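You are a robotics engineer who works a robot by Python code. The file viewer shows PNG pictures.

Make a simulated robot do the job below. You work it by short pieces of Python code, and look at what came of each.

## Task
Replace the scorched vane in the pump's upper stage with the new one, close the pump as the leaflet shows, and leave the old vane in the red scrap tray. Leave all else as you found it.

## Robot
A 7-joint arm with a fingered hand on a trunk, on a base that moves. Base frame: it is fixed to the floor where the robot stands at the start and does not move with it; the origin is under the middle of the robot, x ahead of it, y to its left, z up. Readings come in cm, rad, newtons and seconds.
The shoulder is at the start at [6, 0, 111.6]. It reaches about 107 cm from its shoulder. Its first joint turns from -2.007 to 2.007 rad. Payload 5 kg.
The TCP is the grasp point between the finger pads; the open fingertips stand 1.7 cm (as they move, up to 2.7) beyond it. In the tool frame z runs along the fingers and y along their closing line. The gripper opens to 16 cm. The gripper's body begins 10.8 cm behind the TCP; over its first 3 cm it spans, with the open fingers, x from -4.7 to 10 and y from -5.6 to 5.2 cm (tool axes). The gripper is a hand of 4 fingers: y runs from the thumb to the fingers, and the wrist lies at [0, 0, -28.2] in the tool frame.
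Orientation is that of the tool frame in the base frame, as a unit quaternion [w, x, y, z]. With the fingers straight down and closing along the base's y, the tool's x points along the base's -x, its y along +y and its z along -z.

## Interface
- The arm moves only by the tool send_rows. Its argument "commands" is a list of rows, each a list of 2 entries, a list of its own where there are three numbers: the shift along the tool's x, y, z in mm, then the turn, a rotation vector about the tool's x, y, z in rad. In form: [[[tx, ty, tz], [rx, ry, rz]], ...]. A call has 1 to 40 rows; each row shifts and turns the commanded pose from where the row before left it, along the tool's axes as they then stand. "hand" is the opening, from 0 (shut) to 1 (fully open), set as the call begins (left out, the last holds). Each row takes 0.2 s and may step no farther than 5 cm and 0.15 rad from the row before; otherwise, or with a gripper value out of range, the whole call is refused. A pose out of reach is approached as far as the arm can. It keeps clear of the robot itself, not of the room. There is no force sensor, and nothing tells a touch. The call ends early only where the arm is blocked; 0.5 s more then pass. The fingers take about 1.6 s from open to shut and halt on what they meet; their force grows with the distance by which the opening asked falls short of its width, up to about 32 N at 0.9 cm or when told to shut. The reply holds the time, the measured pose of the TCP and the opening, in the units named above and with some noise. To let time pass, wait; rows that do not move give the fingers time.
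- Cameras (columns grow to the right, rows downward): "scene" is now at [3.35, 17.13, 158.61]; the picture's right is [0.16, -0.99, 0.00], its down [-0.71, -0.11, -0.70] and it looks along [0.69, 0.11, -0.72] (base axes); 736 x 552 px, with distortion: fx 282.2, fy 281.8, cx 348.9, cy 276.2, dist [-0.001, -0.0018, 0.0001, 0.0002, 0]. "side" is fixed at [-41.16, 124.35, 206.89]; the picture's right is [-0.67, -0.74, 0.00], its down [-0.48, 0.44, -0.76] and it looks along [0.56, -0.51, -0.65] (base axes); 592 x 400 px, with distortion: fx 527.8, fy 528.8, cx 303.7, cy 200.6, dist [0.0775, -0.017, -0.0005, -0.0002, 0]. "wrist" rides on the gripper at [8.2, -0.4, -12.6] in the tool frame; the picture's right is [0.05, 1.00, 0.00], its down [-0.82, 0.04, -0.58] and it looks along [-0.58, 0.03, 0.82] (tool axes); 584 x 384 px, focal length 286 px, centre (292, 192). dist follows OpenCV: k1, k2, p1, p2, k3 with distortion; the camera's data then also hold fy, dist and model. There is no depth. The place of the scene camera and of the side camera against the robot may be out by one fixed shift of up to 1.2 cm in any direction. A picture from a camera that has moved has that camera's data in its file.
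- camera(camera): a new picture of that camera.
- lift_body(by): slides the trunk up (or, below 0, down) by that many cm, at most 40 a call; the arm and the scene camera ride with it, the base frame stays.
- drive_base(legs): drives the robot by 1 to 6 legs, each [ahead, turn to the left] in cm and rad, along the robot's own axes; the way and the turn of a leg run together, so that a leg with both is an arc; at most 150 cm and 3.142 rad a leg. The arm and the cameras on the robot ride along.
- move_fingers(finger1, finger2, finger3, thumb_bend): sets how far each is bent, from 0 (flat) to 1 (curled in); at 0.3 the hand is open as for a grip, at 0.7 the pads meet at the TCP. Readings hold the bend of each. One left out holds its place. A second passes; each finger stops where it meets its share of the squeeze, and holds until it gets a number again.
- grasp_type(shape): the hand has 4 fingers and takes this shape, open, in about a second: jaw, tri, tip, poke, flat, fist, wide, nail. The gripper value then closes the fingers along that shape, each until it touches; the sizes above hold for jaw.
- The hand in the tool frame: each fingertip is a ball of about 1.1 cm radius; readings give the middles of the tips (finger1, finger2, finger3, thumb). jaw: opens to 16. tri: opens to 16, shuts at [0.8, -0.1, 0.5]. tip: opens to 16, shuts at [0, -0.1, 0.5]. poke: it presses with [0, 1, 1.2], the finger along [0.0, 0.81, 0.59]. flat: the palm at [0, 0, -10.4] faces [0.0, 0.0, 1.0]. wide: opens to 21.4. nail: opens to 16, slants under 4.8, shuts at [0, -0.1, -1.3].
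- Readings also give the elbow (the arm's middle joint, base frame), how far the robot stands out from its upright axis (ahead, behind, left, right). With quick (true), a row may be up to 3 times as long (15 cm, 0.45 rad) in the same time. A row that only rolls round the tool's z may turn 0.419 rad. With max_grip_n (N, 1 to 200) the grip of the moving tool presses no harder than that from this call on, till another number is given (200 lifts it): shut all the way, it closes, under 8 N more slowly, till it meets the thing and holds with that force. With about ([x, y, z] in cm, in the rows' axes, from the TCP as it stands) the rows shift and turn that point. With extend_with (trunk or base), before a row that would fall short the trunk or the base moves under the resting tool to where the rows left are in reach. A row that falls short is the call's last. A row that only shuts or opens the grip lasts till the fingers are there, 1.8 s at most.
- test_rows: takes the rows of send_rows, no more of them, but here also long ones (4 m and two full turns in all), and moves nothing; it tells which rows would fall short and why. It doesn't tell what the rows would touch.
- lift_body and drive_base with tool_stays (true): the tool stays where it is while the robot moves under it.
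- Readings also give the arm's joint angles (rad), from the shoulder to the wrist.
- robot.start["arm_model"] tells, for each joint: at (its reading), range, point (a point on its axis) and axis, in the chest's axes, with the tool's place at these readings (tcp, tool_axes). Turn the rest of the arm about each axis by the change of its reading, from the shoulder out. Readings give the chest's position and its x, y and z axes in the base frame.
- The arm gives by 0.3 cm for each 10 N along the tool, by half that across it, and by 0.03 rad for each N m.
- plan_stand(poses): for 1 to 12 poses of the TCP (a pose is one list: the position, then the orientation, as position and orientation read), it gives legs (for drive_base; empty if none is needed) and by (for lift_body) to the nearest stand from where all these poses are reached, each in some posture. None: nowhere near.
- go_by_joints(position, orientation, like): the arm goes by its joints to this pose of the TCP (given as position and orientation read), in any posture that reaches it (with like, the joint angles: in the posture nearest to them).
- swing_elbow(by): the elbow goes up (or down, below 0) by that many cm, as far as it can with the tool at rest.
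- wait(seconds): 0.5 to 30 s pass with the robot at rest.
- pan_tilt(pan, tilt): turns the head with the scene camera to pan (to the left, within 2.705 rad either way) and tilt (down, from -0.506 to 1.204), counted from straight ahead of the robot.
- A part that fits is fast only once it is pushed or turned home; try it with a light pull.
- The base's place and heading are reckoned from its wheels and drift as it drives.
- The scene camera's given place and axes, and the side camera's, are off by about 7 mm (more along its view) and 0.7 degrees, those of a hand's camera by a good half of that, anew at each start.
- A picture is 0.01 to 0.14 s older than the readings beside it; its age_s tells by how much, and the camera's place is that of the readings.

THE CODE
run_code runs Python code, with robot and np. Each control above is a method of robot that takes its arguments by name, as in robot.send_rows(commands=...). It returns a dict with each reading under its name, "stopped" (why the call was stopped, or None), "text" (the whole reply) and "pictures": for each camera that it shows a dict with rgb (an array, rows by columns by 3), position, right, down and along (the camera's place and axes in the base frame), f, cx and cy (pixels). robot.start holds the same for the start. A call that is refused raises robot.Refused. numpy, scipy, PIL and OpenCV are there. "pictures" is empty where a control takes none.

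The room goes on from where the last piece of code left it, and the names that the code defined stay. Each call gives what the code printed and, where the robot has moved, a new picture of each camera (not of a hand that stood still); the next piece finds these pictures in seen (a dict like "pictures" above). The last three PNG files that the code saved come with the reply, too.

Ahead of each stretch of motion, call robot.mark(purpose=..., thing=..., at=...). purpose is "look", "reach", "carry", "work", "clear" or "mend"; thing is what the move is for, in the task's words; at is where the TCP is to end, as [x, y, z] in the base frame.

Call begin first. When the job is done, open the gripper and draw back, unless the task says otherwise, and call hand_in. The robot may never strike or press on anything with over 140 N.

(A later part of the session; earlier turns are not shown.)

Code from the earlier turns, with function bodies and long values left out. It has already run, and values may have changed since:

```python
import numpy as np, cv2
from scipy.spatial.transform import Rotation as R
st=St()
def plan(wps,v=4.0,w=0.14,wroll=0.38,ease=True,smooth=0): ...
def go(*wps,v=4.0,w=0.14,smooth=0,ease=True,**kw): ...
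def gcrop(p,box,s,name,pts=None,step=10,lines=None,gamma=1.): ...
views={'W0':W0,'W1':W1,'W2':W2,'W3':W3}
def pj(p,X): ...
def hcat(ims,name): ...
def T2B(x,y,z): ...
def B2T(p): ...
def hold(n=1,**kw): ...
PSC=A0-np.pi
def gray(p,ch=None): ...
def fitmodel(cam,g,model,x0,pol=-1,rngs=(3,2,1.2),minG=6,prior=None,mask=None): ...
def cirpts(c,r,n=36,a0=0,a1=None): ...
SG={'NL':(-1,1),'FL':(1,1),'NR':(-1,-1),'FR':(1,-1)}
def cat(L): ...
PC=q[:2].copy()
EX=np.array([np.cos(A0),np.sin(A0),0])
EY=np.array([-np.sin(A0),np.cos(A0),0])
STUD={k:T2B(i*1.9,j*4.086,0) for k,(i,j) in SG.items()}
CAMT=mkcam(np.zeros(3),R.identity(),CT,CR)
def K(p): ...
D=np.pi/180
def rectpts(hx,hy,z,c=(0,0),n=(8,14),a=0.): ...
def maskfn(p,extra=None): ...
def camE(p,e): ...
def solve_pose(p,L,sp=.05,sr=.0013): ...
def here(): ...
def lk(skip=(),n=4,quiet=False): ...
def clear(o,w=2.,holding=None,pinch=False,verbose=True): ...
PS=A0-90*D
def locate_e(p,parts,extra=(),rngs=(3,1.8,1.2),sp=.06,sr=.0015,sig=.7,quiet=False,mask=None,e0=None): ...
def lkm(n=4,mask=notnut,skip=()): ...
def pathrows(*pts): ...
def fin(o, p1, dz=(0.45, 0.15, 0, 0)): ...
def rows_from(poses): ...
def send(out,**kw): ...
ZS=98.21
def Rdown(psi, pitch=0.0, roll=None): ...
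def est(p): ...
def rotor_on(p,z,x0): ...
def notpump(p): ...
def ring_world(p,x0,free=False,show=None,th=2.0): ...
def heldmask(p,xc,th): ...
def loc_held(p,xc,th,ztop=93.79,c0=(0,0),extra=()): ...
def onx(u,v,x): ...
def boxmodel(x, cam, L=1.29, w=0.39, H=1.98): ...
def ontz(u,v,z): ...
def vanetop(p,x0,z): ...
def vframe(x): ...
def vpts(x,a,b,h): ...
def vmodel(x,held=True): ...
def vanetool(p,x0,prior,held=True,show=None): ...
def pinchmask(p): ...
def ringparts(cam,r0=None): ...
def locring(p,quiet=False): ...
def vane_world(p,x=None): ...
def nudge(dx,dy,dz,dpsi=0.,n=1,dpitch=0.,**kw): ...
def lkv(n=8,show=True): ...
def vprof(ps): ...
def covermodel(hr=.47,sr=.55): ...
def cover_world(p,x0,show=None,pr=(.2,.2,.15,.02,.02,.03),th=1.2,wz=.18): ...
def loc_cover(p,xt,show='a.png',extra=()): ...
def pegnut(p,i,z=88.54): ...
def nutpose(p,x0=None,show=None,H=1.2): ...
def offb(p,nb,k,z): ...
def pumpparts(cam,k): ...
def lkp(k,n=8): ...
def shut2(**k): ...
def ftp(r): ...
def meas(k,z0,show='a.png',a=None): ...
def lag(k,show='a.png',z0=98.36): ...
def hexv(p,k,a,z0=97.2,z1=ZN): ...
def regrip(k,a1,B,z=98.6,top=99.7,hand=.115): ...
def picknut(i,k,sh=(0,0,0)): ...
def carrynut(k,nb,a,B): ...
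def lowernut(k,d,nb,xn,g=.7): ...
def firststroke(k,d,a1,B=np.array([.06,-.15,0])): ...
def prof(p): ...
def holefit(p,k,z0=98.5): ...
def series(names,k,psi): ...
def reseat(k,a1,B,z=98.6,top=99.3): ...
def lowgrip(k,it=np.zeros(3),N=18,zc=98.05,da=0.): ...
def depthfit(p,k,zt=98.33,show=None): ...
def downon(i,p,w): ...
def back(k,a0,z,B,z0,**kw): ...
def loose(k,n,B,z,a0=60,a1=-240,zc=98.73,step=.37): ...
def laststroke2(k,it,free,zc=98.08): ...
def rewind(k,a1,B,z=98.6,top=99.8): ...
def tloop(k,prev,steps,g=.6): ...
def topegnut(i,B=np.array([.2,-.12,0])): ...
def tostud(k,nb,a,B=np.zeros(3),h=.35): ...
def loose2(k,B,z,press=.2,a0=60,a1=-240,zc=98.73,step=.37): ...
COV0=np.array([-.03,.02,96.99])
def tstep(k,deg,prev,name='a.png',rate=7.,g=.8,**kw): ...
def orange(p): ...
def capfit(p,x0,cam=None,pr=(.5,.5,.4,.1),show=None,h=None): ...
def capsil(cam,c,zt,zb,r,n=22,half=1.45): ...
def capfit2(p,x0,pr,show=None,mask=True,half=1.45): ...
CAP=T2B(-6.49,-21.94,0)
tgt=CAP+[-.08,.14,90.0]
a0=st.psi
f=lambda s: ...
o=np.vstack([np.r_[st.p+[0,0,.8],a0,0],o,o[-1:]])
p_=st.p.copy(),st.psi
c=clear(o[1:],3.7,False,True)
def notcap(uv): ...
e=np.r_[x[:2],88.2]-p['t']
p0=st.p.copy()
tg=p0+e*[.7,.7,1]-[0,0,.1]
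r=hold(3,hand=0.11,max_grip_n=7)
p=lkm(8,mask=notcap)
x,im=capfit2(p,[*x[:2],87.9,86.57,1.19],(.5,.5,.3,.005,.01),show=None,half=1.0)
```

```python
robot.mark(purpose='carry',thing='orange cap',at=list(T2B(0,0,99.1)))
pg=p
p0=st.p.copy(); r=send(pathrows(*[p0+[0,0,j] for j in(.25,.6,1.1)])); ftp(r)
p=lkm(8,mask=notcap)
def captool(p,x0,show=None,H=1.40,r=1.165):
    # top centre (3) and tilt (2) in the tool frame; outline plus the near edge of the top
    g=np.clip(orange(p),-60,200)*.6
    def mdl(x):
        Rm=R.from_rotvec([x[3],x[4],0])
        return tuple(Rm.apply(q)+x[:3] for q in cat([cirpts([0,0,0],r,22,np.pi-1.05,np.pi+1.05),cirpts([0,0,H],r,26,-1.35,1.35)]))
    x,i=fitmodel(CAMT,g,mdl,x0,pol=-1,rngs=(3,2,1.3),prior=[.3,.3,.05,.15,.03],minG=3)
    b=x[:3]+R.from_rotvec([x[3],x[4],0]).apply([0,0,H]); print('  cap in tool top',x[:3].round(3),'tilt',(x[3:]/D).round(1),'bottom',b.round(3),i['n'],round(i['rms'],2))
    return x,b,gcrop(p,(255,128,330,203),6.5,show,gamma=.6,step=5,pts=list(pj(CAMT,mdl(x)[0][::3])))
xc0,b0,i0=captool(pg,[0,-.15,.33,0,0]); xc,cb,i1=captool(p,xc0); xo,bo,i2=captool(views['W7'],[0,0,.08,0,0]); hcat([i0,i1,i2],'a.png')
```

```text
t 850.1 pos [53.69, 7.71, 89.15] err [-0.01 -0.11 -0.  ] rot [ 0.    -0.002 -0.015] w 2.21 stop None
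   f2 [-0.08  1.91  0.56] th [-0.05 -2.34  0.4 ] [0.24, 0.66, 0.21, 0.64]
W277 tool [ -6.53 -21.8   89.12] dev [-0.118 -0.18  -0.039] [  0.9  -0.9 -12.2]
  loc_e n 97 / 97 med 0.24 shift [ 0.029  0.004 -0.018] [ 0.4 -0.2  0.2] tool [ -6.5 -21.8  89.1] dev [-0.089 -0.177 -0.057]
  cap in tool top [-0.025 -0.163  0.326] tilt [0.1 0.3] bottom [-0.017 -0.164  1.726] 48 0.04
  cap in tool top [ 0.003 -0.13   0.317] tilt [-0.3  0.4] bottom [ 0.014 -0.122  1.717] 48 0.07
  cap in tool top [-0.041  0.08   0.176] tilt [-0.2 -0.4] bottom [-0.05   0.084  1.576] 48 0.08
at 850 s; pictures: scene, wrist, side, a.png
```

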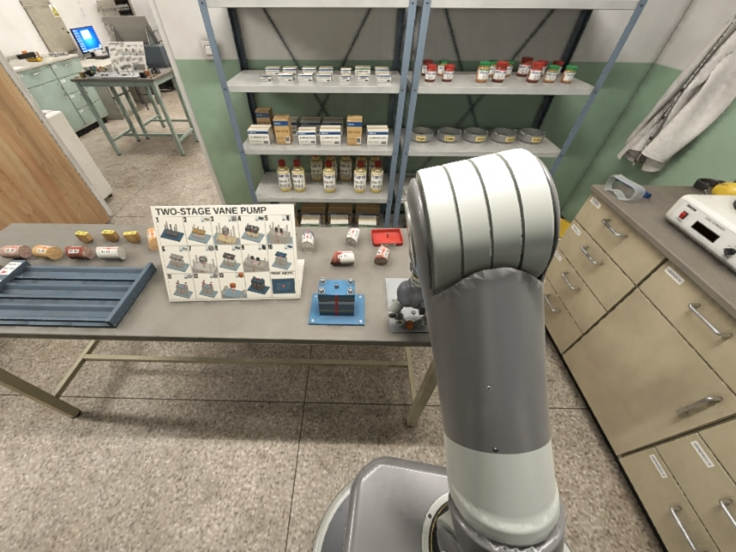

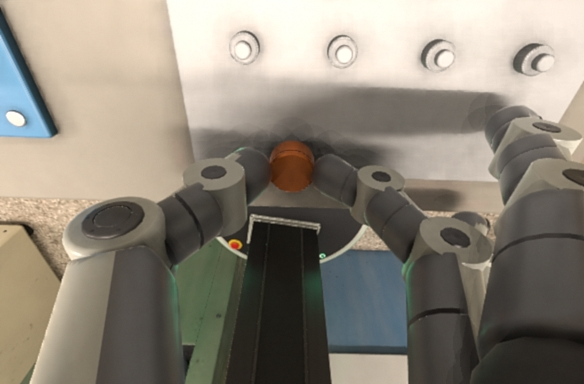

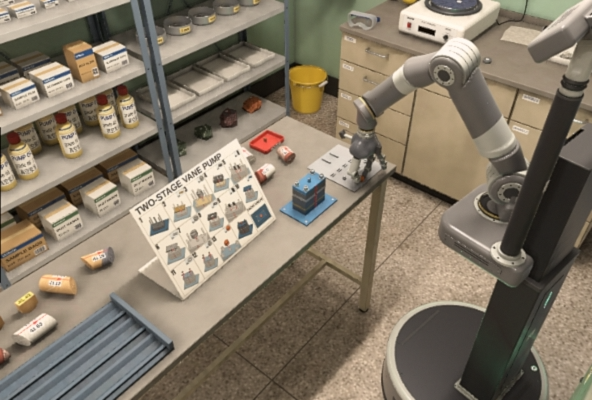

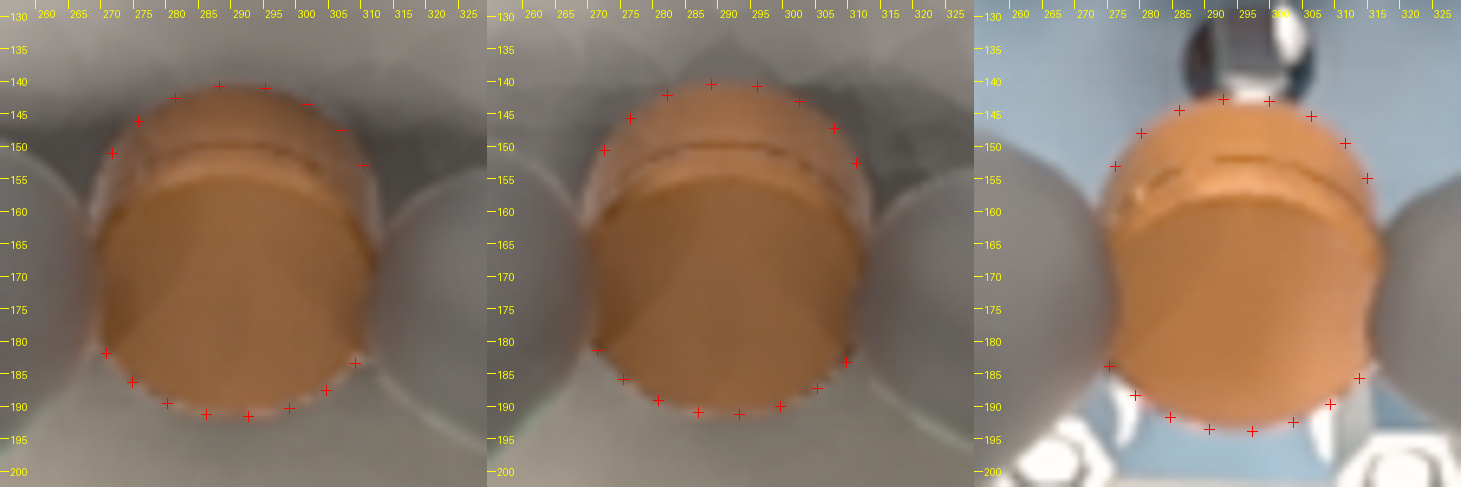

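```python
cb=np.array([.01,-.125,1.72])
SH=T2B(0,0,98.3); B=np.array([.06,-.15,.06])
tgt=SH+[0,0,.4]-Rdown(PS).apply(cb)-B; t0=B2T(st.p); a0=st.psi; f=lambda s:a0+(PS-a0)*s
o=plan([(T2B(t0[0],t0[1]+.3,t0[2]+4),f(.1)),(T2B(-3.5,-15,102),f(.55)),(T2B(0,-2,102.6),f(.97)),(tgt+[0,0,1.3],PS),(tgt+[0,0,.6],PS)],smooth=2.,v=3.5); o=fin(o,tgt,(.25,.05,0))
c=clear(o[:-4],2.3,True,True); assert c['pump']>.7
r=send(o); ftp(r)
def lkc(n=8):
    p=lk([],n,quiet=True); parts=[q for q in pumpparts(K(p),None)]; locate_e(p,parts,extra=p['L'],mask=lambda uv:notcap(uv)&maskfn(p)(uv)); print('  ',[l[0] for l in p['L']]); return p
p=lkc(); xc,cb2,_=captool(p,xc); d=p['t']+p['Q'].apply(cb)-SH; print('off',d.round(3))
tang=np.array([T2B(i*.285,j*.475,98.3) for i,j in((1,1),(1,-1),(-1,-1),(-1,1),(1,1))])
gcrop(p,(225,85,365,235),6,'a.png',gamma=.8,lines=[pj(p['cam'],tang),pj(p['cam'],cirpts(T2B(*COV0),.66,24)[0])])
```

```text
clear {'pump': 2.0, 'table': 0.9}
t 853.8 pos [57.32, 30.12, 100.44] err [ 0.21 -0.17  0.08] rot [-0.003  0.003 -0.013] w 2.21 stop None
   f2 [-0.08  1.91  0.56] th [-0.05 -2.34  0.4 ] [0.27, 0.66, 0.27, 0.64]
W278 tool [  0.12  -0.03 100.41] dev [ 0.06  -0.171  0.048] [ -1.6   2.5 -10.8]
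  loc_e n 53 / 68 med 0.3 shift [-0.126  0.087 -0.019] [-0.2  0.3 -0.3] tool [  0.01   0.07 100.39] dev [-0.067 -0.084  0.029]
   []
  cap in tool top [ 0.034 -0.134  0.289] tilt [-1.   0.5] bottom [ 0.047 -0.108  1.689] 48 0.08
off [-0.131  0.064  0.369]
at 854 s; pictures: scene, wrist, side, a.png
```

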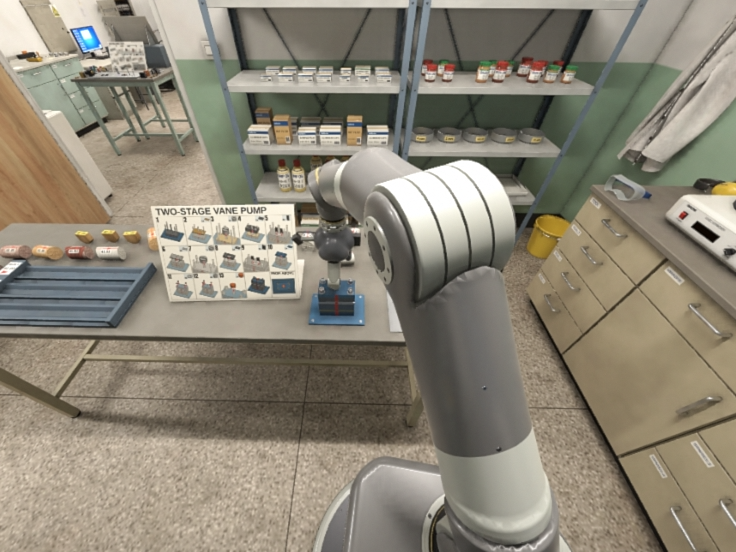

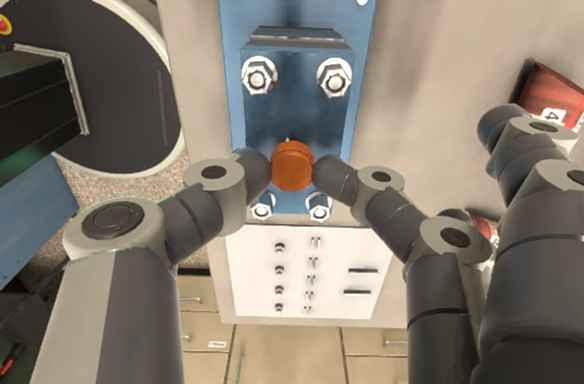

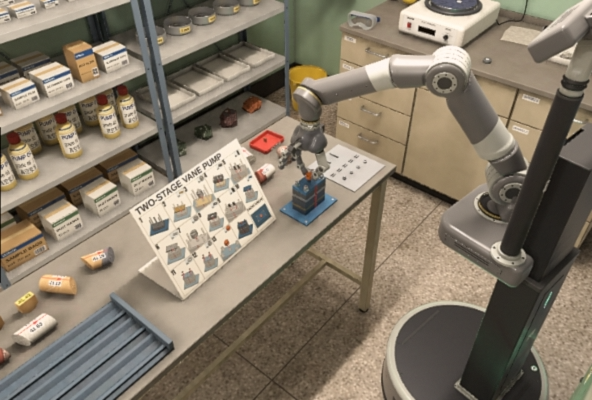

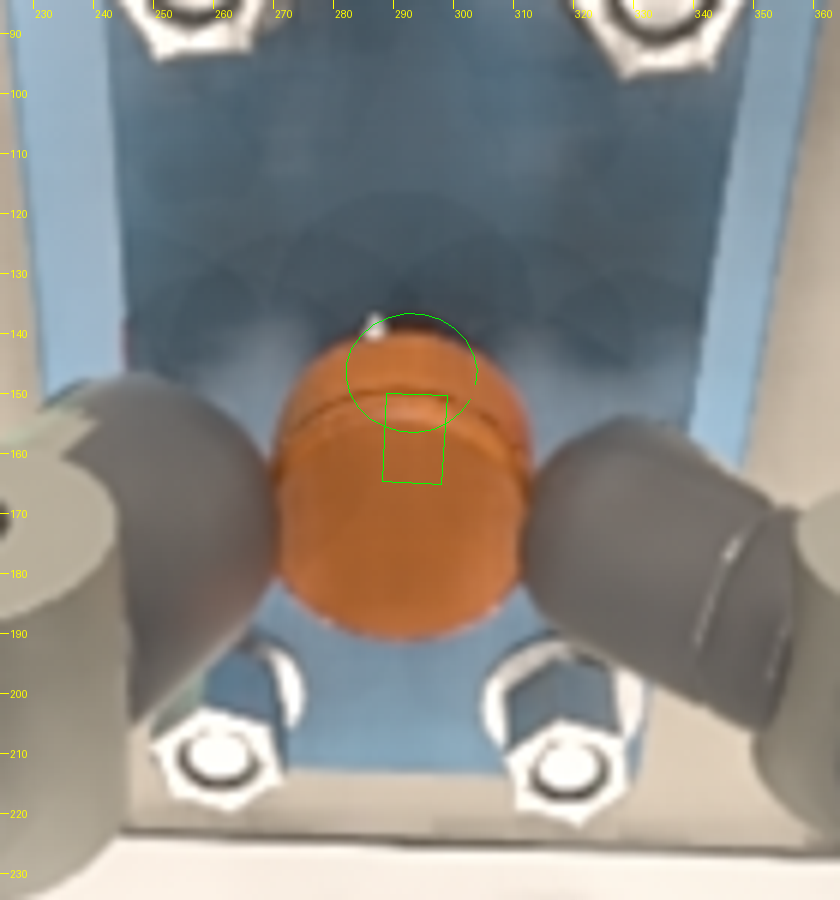

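```python
def studmarks(p,cam):
    g=gray(p); L=[]
    for k in SG:
        X=STUD[k]+[0,0,ZS]
        uv=pj(cam,X)[0]
        if not(8<uv[0]<576 and 8<uv[1]<376): continue
        best=None
        for d in((0,0),(.08,0),(-.08,0),(0,.08),(0,-.08),(.12,.12),(-.12,-.12),(.12,-.12),(-.12,.12)):
            x,i=fitmodel(cam,g,lambda x:cat([cirpts([x[0],x[1],ZS],x[2],20),cirpts([x[0],x[1],ZS+.1],.44,20)]),[*(X[:2]+d),.31],pol=[-1]*20+[1]*20,rngs=(1.6,1.2,1),prior=[.3,.3,.03],minG=5)
            sc=i['n']-30*i['rms']
            if best is None or sc>best[0]: best=(sc,x,i)
        _,x,i=best; print('   ',k,(x[:2]-X[:2]).round(3),x[2].round(2),i['n'],round(i['rms'],2))
        if i['n']>=26 and i['rms']<.25: L.append(('s'+k,X,pj(cam,[x[0],x[1],ZS])[0],.3))
    return L
def relocate(p):
    L=studmarks(p,p['cam']); e,res=solve_pose(p,L); t,Q=est(p); p['t']=t+e[:3]; p['Q']=R.from_rotvec(e[3:])*Q; p['cam']=camE(p,e)
    print('  studs',len(L),'shift',e[:3].round(3),'res',np.abs(res).max().round(1),'tool',B2T(p['t']))
relocate(p); d=p['t']+p['Q'].apply(cb)-SH; print('off',d.round(3), (p['t']+p['Q'].apply(cb2)-SH).round(3))
# the shaft's own place, from the picture taken when the cover had just been let go
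v=views['W162']; relocate(v)
xs,i=fitmodel(v['cam'],gray(v),lambda x:rectpts(x[3],x[4],x[2],np.array([x[0],x[1]]) ,n=(8,12),a=0) ,[*PC,98.3,.25,.42]) if False else (None,None)
gcrop(v,(270,115,316,165),14,'a.png',gamma=.9,step=5,lines=[pj(v['cam'],tang)])
```

```text
NL [-0.079  0.06 ] 0.31 38 0.11
    FL [-0.08   0.068] 0.31 36 0.12
    NR [-0.057  0.057] 0.31 39 0.16
    FR [-0.054  0.057] 0.31 38 0.13
  studs 4 shift [-0.054  0.02  -0.026] res 0.7 tool [  0.07  -0.   100.38]
off [-0.059 -0.002  0.362] [-0.048  0.037  0.394]
    NL [-0.007  0.008] 0.3 27 0.09
    FL [-0.032  0.009] 0.3 25 0.05
    NR [-0.002  0.013] 0.31 26 0.12
    FR [-0.019  0.018] 0.31 25 0.13
  studs 2 shift [ 0.043 -0.016  0.013] res 0.2 tool [  0.06  -0.11 101.58]
at 854 s; pictures: a.png
```

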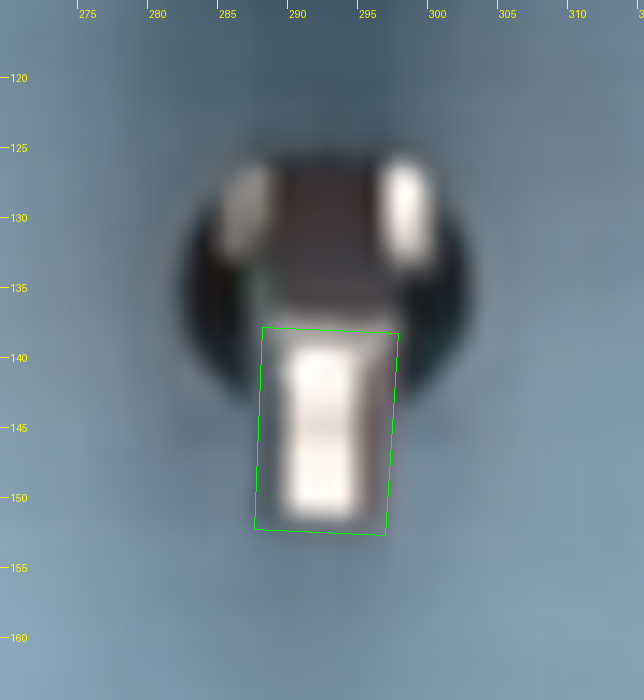

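```python
p0=st.p+np.array([.04,-.01,0])
r=send(pathrows(*[p0-[0,0,j] for j in(.15,.35,.55,.75)])); ftp(r)
p=lkc(); relocate(p); xc2,cb2,im=captool(p,xc,show='a.png'); print('bottom',B2T(p['t']+p['Q'].apply(cb2)))
```

```text
t 854.9 pos [57.27, 30.04, 99.66] err [ 0.12 -0.24  0.05] rot [-0.003  0.003 -0.013] w 2.21 stop None
   f2 [-0.08  1.91  0.56] th [-0.05 -2.34  0.4 ] [0.27, 0.66, 0.27, 0.64]
W279 tool [ 0.15 -0.09 99.61] dev [ 0.055 -0.216  0.001] [ -1.7   2.3 -11.2]
  loc_e n 50 / 73 med 0.4 shift [-0.008  0.01   0.038] [-0.2  0.5  1.9] tool [ 0.14 -0.08 99.65] dev [ 0.048 -0.207  0.039]
   ['nNL', 'nNR', 'nFR']
    NL [-0.048 -0.   ] 0.31 38 0.13
    FL [-0.054  0.014] 0.31 36 0.13
    NR [-0.013  0.001] 0.31 40 0.18
    FR [-0.017  0.017] 0.31 38 0.14
  studs 4 shift [ 0.026 -0.003  0.03 ] res 0.6 tool [ 0.17 -0.1  99.64]
  cap in tool top [ 0.056 -0.132  0.253] tilt [-0.5  2. ] bottom [ 0.104 -0.119  1.652] 48 0.04
bottom [ 0.05  0.01 97.99]
at 855 s; pictures: scene, wrist, side, a.png
```

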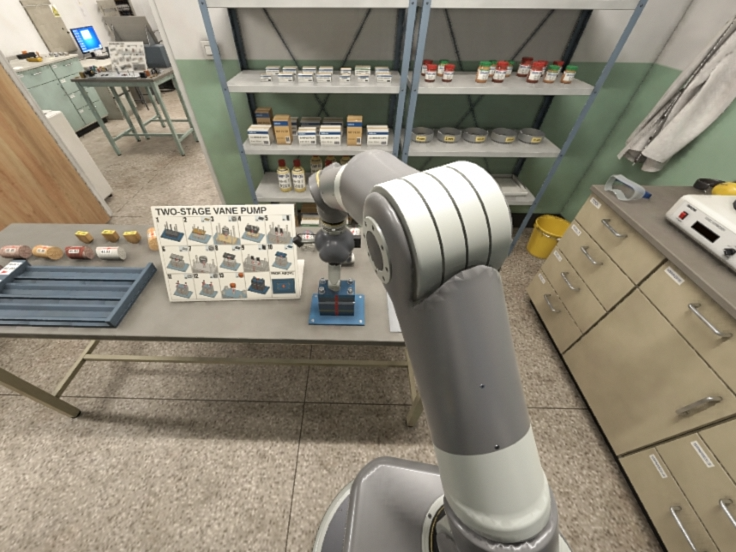

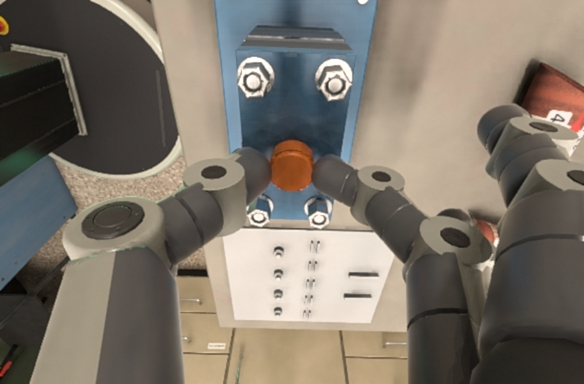

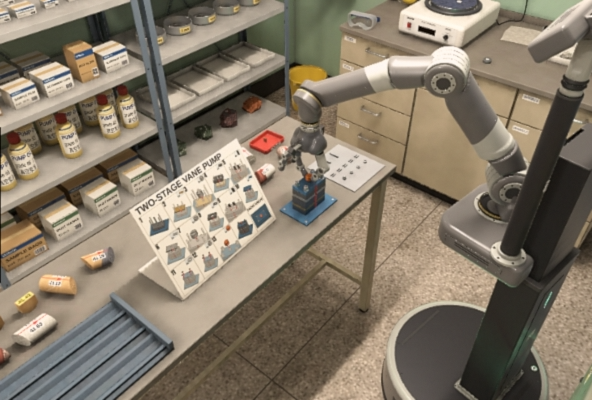

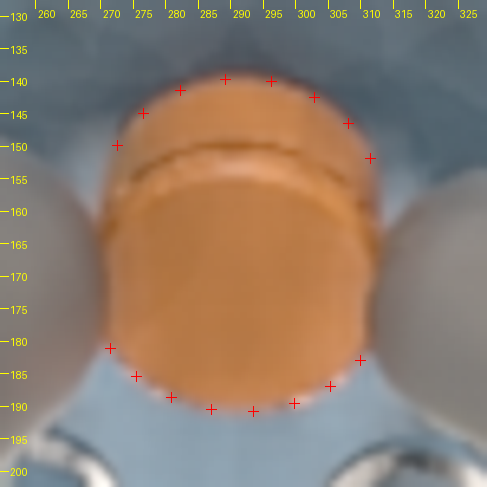

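```python
robot.mark(purpose='work',thing='orange cap',at=list(T2B(.1,0,98.9)))
p0=st.p-.03*EX+.06*EY
r=send(pathrows(*[p0-[0,0,j] for j in(.15,.4,.62,.8,.88)])); ftp(r)
p=lkc(); relocate(p); xc2,cb2,im=captool(p,xc); print('bottom',B2T(p['t']+p['Q'].apply(cb2)))
x,im2=capfit2(p,[*PC,98.76,97.34,1.165],(.1,.1,.5,.5,.005),half=1.0); hcat([im,im2],'a.png')
```

```text
t 856.0 pos [57.19, 30.13, 98.92] err [ 0.08 -0.21  0.19] rot [-0.003  0.003 -0.013] w 2.21 stop None
   f2 [-0.08  1.91  0.56] th [-0.05 -2.34  0.4 ] [0.27, 0.66, 0.27, 0.64]
W280 tool [ 0.1  -0.03 98.91] dev [ 0.035 -0.221  0.177] [ -1.8   2.5 -10.9]
  loc_e n 61 / 82 med 0.38 shift [0.004 0.05  0.075] [-0.5  0.1  1.2] tool [ 0.11  0.02 98.98] dev [ 0.039 -0.171  0.252]
   ['nNR', 'nFR']
    NL [-0.072  0.016] 0.31 33 0.09
    FL [-0.057  0.036] 0.31 35 0.13
    NR [-0.03  -0.023] 0.31 40 0.2
    FR [-0.019 -0.005] 0.31 38 0.12
  studs 4 shift [0.056 0.003 0.008] res 0.6 tool [ 0.15 -0.04 98.91]
  cap in tool top [ 0.034 -0.162  0.188] tilt [-1.5  1.9] bottom [ 0.081 -0.126  1.586] 48 0.09
bottom [ 0.03  0.04 97.33]
  cap [0.01 0.12] top 98.87 bot 97.54 r 1.166 41 0.09
at 856 s; pictures: scene, wrist, side, a.png
```

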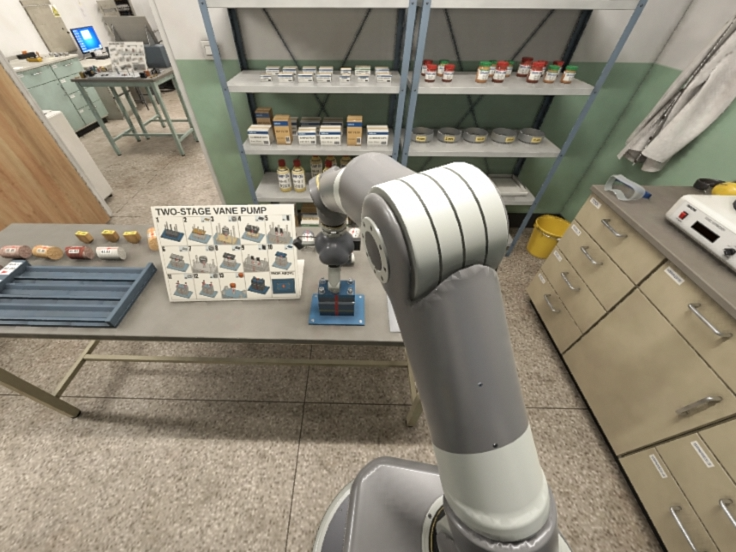

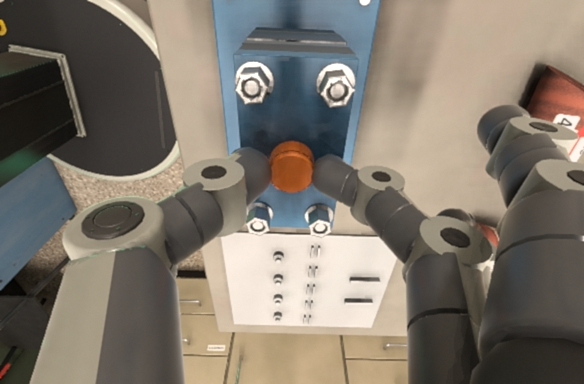

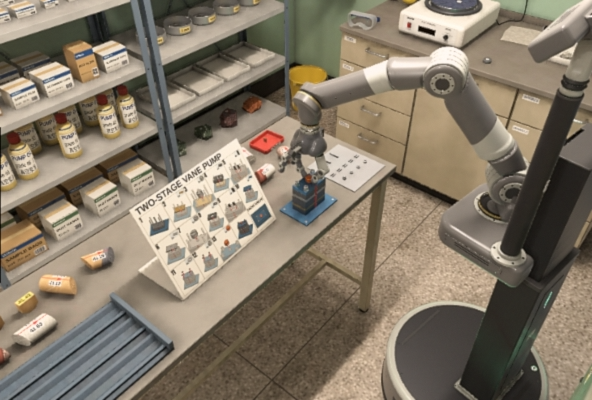

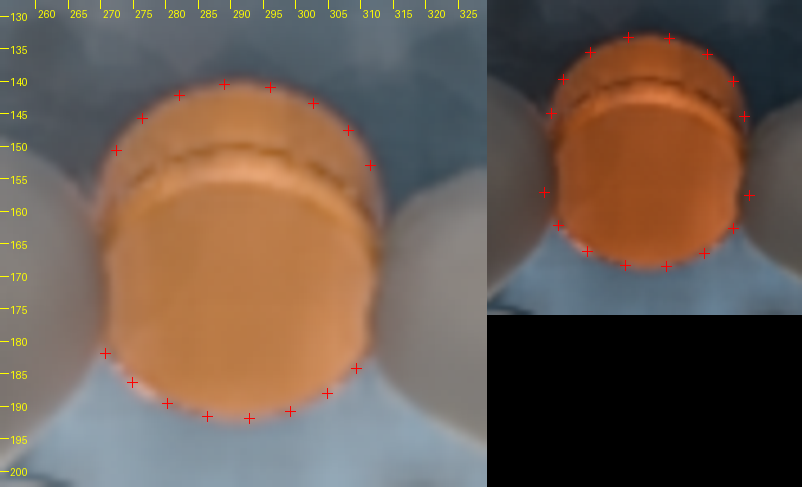

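```python
print(st.p, st.psi)
print(here())
from PIL import Image
p=robot.camera(camera='wrist')
Image.fromarray(p['pictures']['wrist']['rgb']).resize((1168,768),Image.LANCZOS).save('a.png')
print(p['text'][:1500])
```

```text
[57.11429954 30.33698794 98.73      ] -1.4322963267948965
[[57.11429954 30.33698794 98.73       -1.43229633  0.        ]]
taken
at 856 s; pictures: a.png
```

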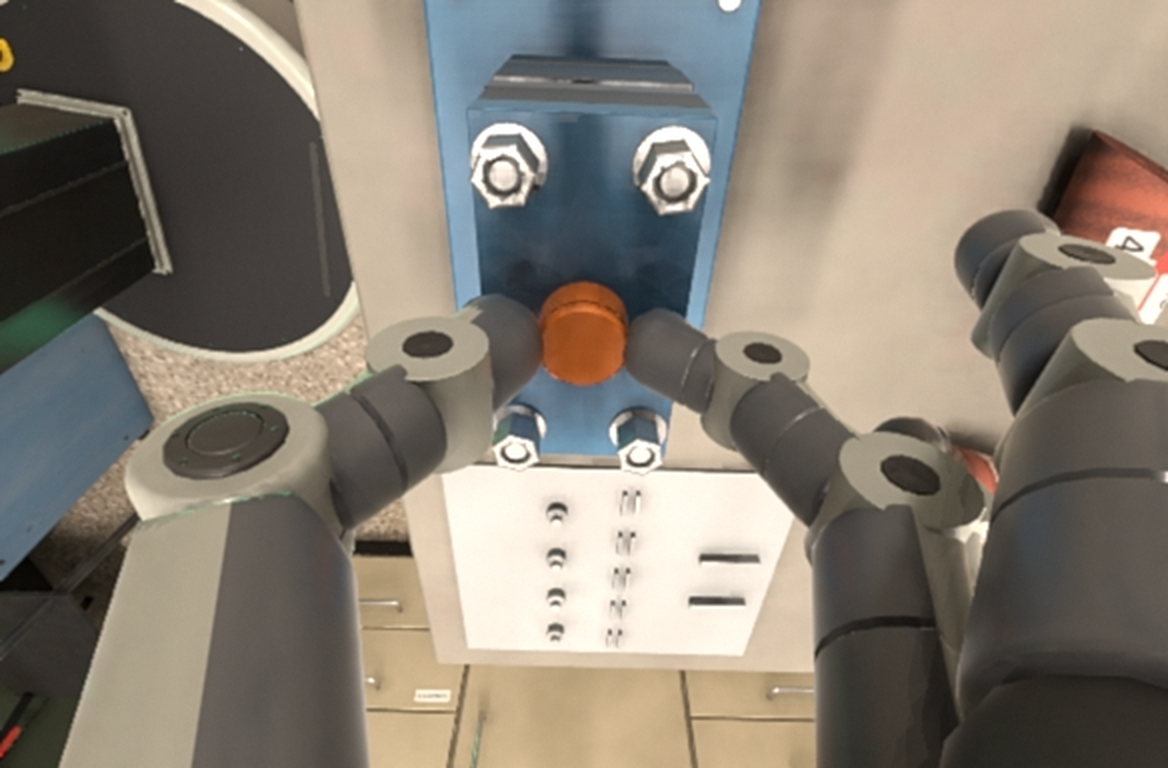

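```python
r=nudge(0,0,-0.12,n=1)
print(B2T(np.array(r['position'])) if 'position' in r else list(r.keys()))
p=lkc(); relocate(p)
x,im=capfit2(p,[*PC,98.76,97.34,1.165],(.01,.01,.5,.5,.2),show='a.png')
x,im=capfit2(p,[*PC,98.76,97.34,1.165],(.5,.5,.5,.5,.2),show='b.png')
```

```text
t 856.5 pos [57.19, 30.13, 98.87] err [ 0.08 -0.21  0.26] rot [-0.002  0.001 -0.013] w 2.21 stop None
[ 0.14 -0.02 98.87]
W281 tool [ 0.1  -0.03 98.85] dev [ 0.033 -0.219  0.237] [ -1.    1.8 -10.9]
  loc_e n 56 / 83 med 0.28 shift [0.004 0.035 0.077] [-0.4  0.   1. ] tool [ 0.11  0.   98.92] dev [ 0.038 -0.184  0.314]
   ['nNR', 'nFR']
    NL [-0.071  0.006] 0.31 36 0.11
    FL [-0.06  0.02] 0.31 34 0.16
    NR [-0.032 -0.034] 0.3 40 0.18
    FR [-0.024 -0.01 ] 0.31 40 0.15
  studs 4 shift [0.057 0.003 0.017] res 0.6 tool [ 0.15 -0.04 98.86]
  cap [ 0.02 -0.  ] top 98.64 bot 97.35 r 1.198 32 0.05
  cap [0.02 0.03] top 98.69 bot 97.4 r 1.195 32 0.04
at 857 s; pictures: scene, wrist, side, a.png, b.png
```

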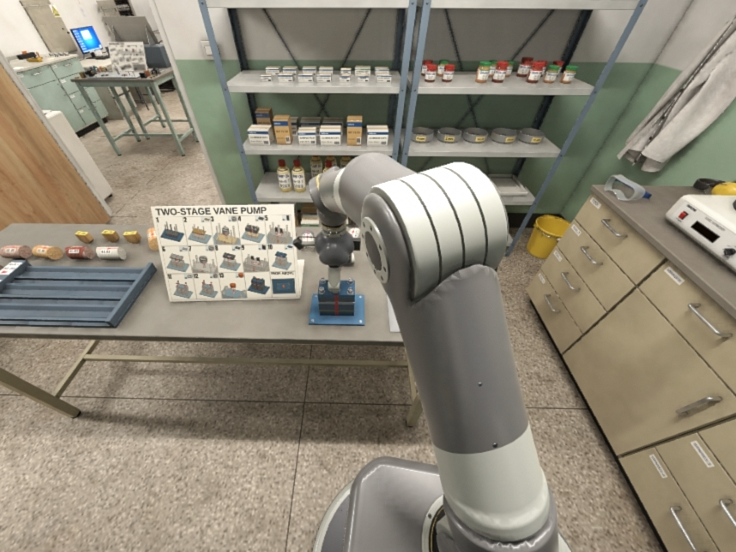

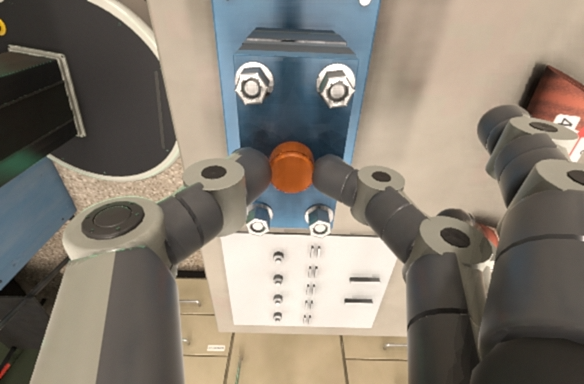

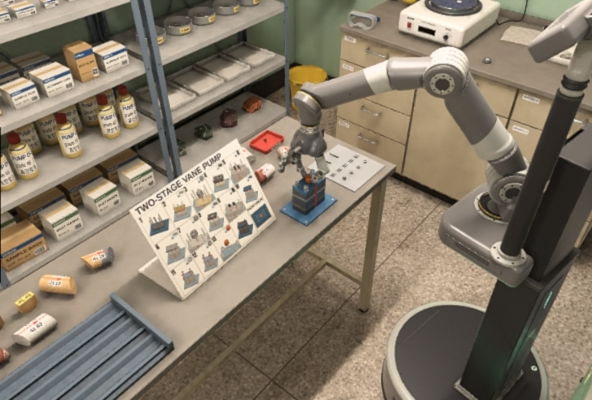

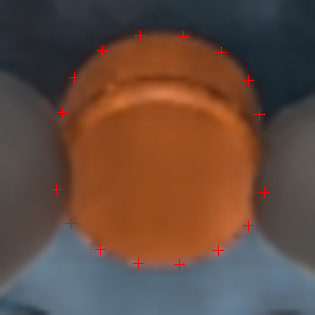

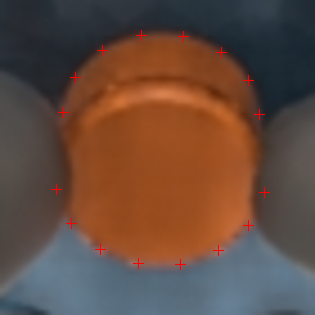

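```python
tgt=st.p+np.array([0,0,4.0])
robot.mark(purpose='clear',thing='orange cap',at=[float(v) for v in tgt])
```

```text
at 857 s; pictures: none, as the robot has not moved
```

```python
r=nudge(0,0,0.22,n=1,hand=0.23)
r=hold(1)
r=go((tgt,st.psi),v=2.0)
p=lkc(); relocate(p)
x,im=capfit2(p,[*PC,98.76,97.34,1.165],(.01,.01,.5,.5,.2),show='a.png')
x,im=capfit2(p,[*PC,98.76,97.34,1.165],(.5,.5,.5,.5,.2),show='b.png')
```

```text
t 857.2 pos [57.19, 30.21, 98.96] err [ 0.08 -0.13  0.13] rot [-0.003  0.003 -0.013] w 2.67 stop None
t 858.1 pos [57.2, 30.23, 98.94] err [ 0.09 -0.11  0.11] rot [-0.003  0.003 -0.013] w 3.78 stop None
t 859.0 pos [57.03, 30.26, 102.6] err [-0.08 -0.08 -0.01] rot [-0.002  0.001 -0.013] w 3.78 stop None
W282 tool [  0.05   0.1  102.55] dev [-0.033 -0.094 -0.062] [ -0.4   1.5 -11.4]
  loc_e n 35 / 63 med 0.55 shift [ 0.025 -0.032  0.03 ] [-0.3  0.4 -0.7] tool [  0.07   0.07 102.58] dev [-0.009 -0.125 -0.032]
   ['nNL', 'nFR']
    NL [-0.012 -0.008] 0.32 40 0.1
    FL [-0.015  0.   ] 0.31 39 0.11
    NR [ 0.003 -0.008] 0.31 40 0.16
    FR [ 0.004 -0.003] 0.3 40 0.13
  studs 4 shift [ 0.029 -0.031  0.021] res 0.5 tool [  0.07   0.07 102.57]
  cap [ 0.02 -0.  ] top 98.69 bot 97.29 r 1.17 44 0.09
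  cap [0.02 0.02] top 98.75 bot 97.34 r 1.165 44 0.08
at 859 s; pictures: scene, wrist, side, a.png, b.png
```

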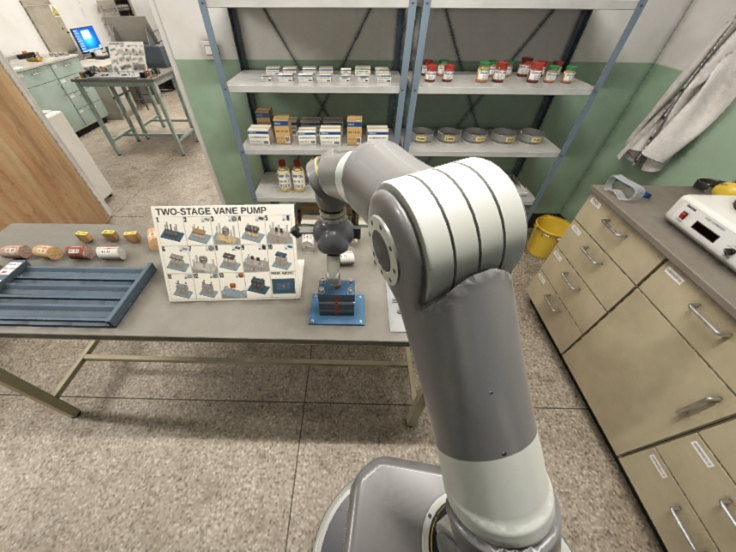

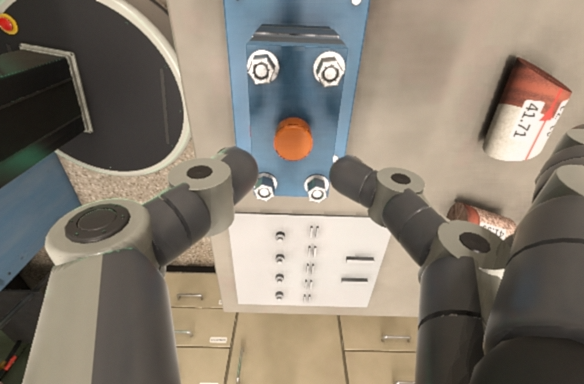

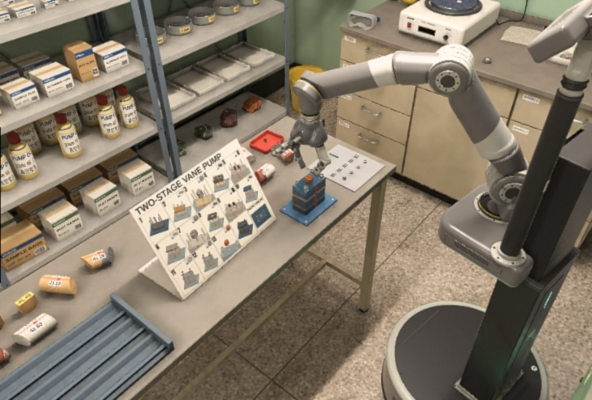

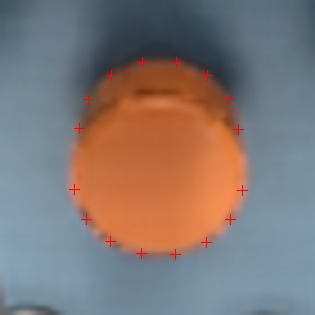

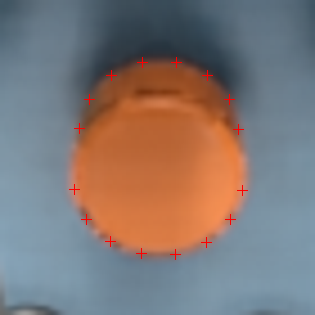

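```python
ims=[robot.camera(camera='scene')['pictures']['scene']['rgb'].astype(float) for _ in range(10)]
m=np.mean(ims,0).clip(0,255).astype('uint8')
Image.fromarray(m[195:335,145:375]).resize((1380,840),Image.LANCZOS).save('a.png')
ims=[robot.camera(camera='side')['pictures']['side']['rgb'].astype(float) for _ in range(10)]
m2=np.mean(ims,0).clip(0,255).astype('uint8')
Image.fromarray(m2[110:310,120:400]).resize((1400,1000),Image.LANCZOS).save('b.png')
import glob,os
print(sorted(glob.glob('*.png'))[:80])
end=np.array(T2B(-6,-6,115.))
o=plan([(T2B(0,0,107.),st.psi),(end,st.psi)],v=4,smooth=3)
clear(o,w=16.)
print(robot.test_rows(commands=rows_from([(a[:3],Rdown(a[3],a[4])) for a in o]))['text'][:600])
```

```text
['a.png', 'b.png', 'c.png', 'tmp.png', 'tmp2.png']
clear {}
every row is in reach
fingertips at the last pose, as now bent (base frame): [[63.7, 27.8, 116.2], [54.8, 23.6, 114.4], [64.6, 21.9, 116.5], [48.9, 22.8, 114.6]]
at 859 s; pictures: scene, wrist, side, a.png, b.png
```

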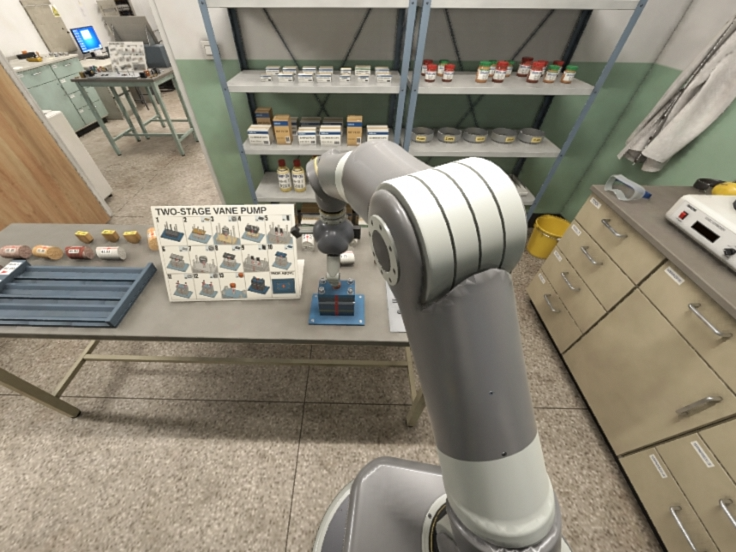

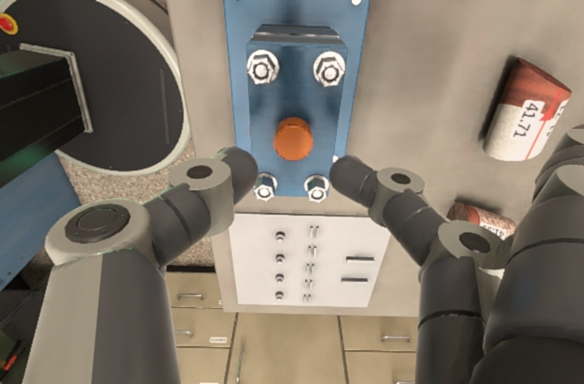

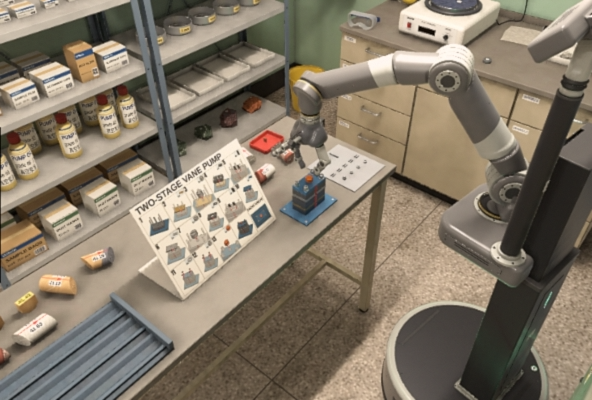

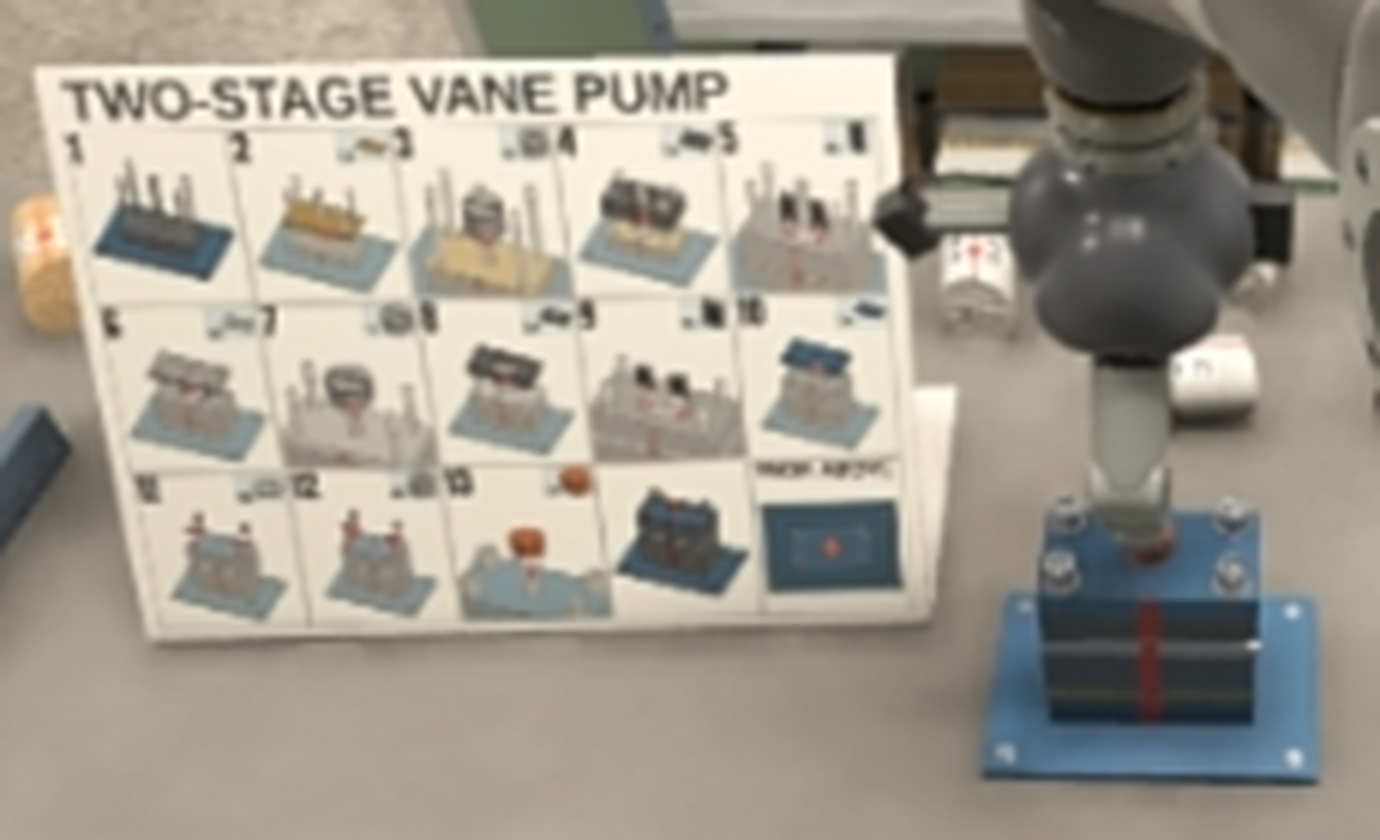

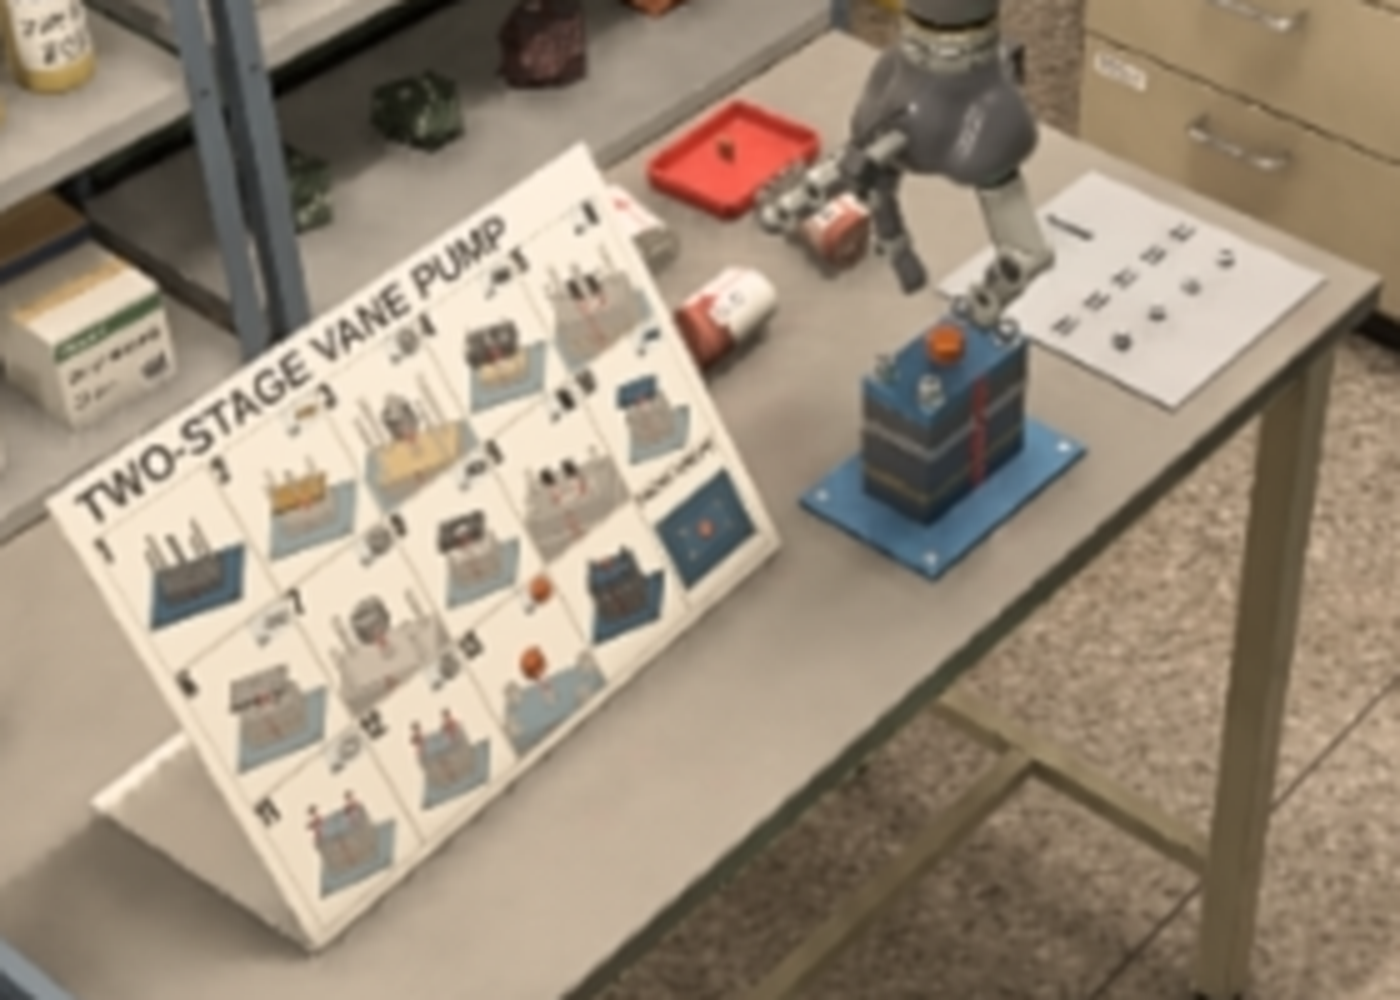

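```python
end=np.array(T2B(-8,-6,117.))
o=plan([(T2B(0,0,107.),st.psi),(end,st.psi)],v=4,smooth=3)
clear(o,w=16.)
t=robot.test_rows(commands=rows_from([(a[:3],Rdown(a[3],a[4])) for a in o]))['text']; print(t[:100])
if t.startswith('every row'):
    robot.mark(purpose='clear',thing='pump',at=[float(v) for v in end])
    r=send(o,hand=1.0)
    ims=[robot.camera(camera='side')['pictures']['side']['rgb'].astype(float) for _ in range(8)]
    m2=np.mean(ims,0).clip(0,255).astype('uint8')
    s0=robot.start['pictures']['side']['rgb']
    Image.fromarray(np.vstack([s0[90:400,0:420],m2[90:400,0:420]])).resize((1050,1550),Image.LANCZOS).save('b.png')
    ims=[robot.camera(camera='scene')['pictures']['scene']['rgb'].astype(float) for _ in range(8)]
    m=np.mean(ims,0).clip(0,255).astype('uint8')
    Image.fromarray(m[245:335,285:395]).resize((990,810),Image.LANCZOS).save('a.png')
```

```text
clear {}
every row is in reach
fingertips at the last pose, as now bent (base frame): [[61.7, 27.5, 118.2], [
t 860.6 pos [49.95, 22.97, 117.03] err [-0.   -0.12  0.03] rot [-0.002  0.001 -0.013] w 16.01 stop None
at 861 s; pictures: scene, wrist, side, b.png, a.png
```

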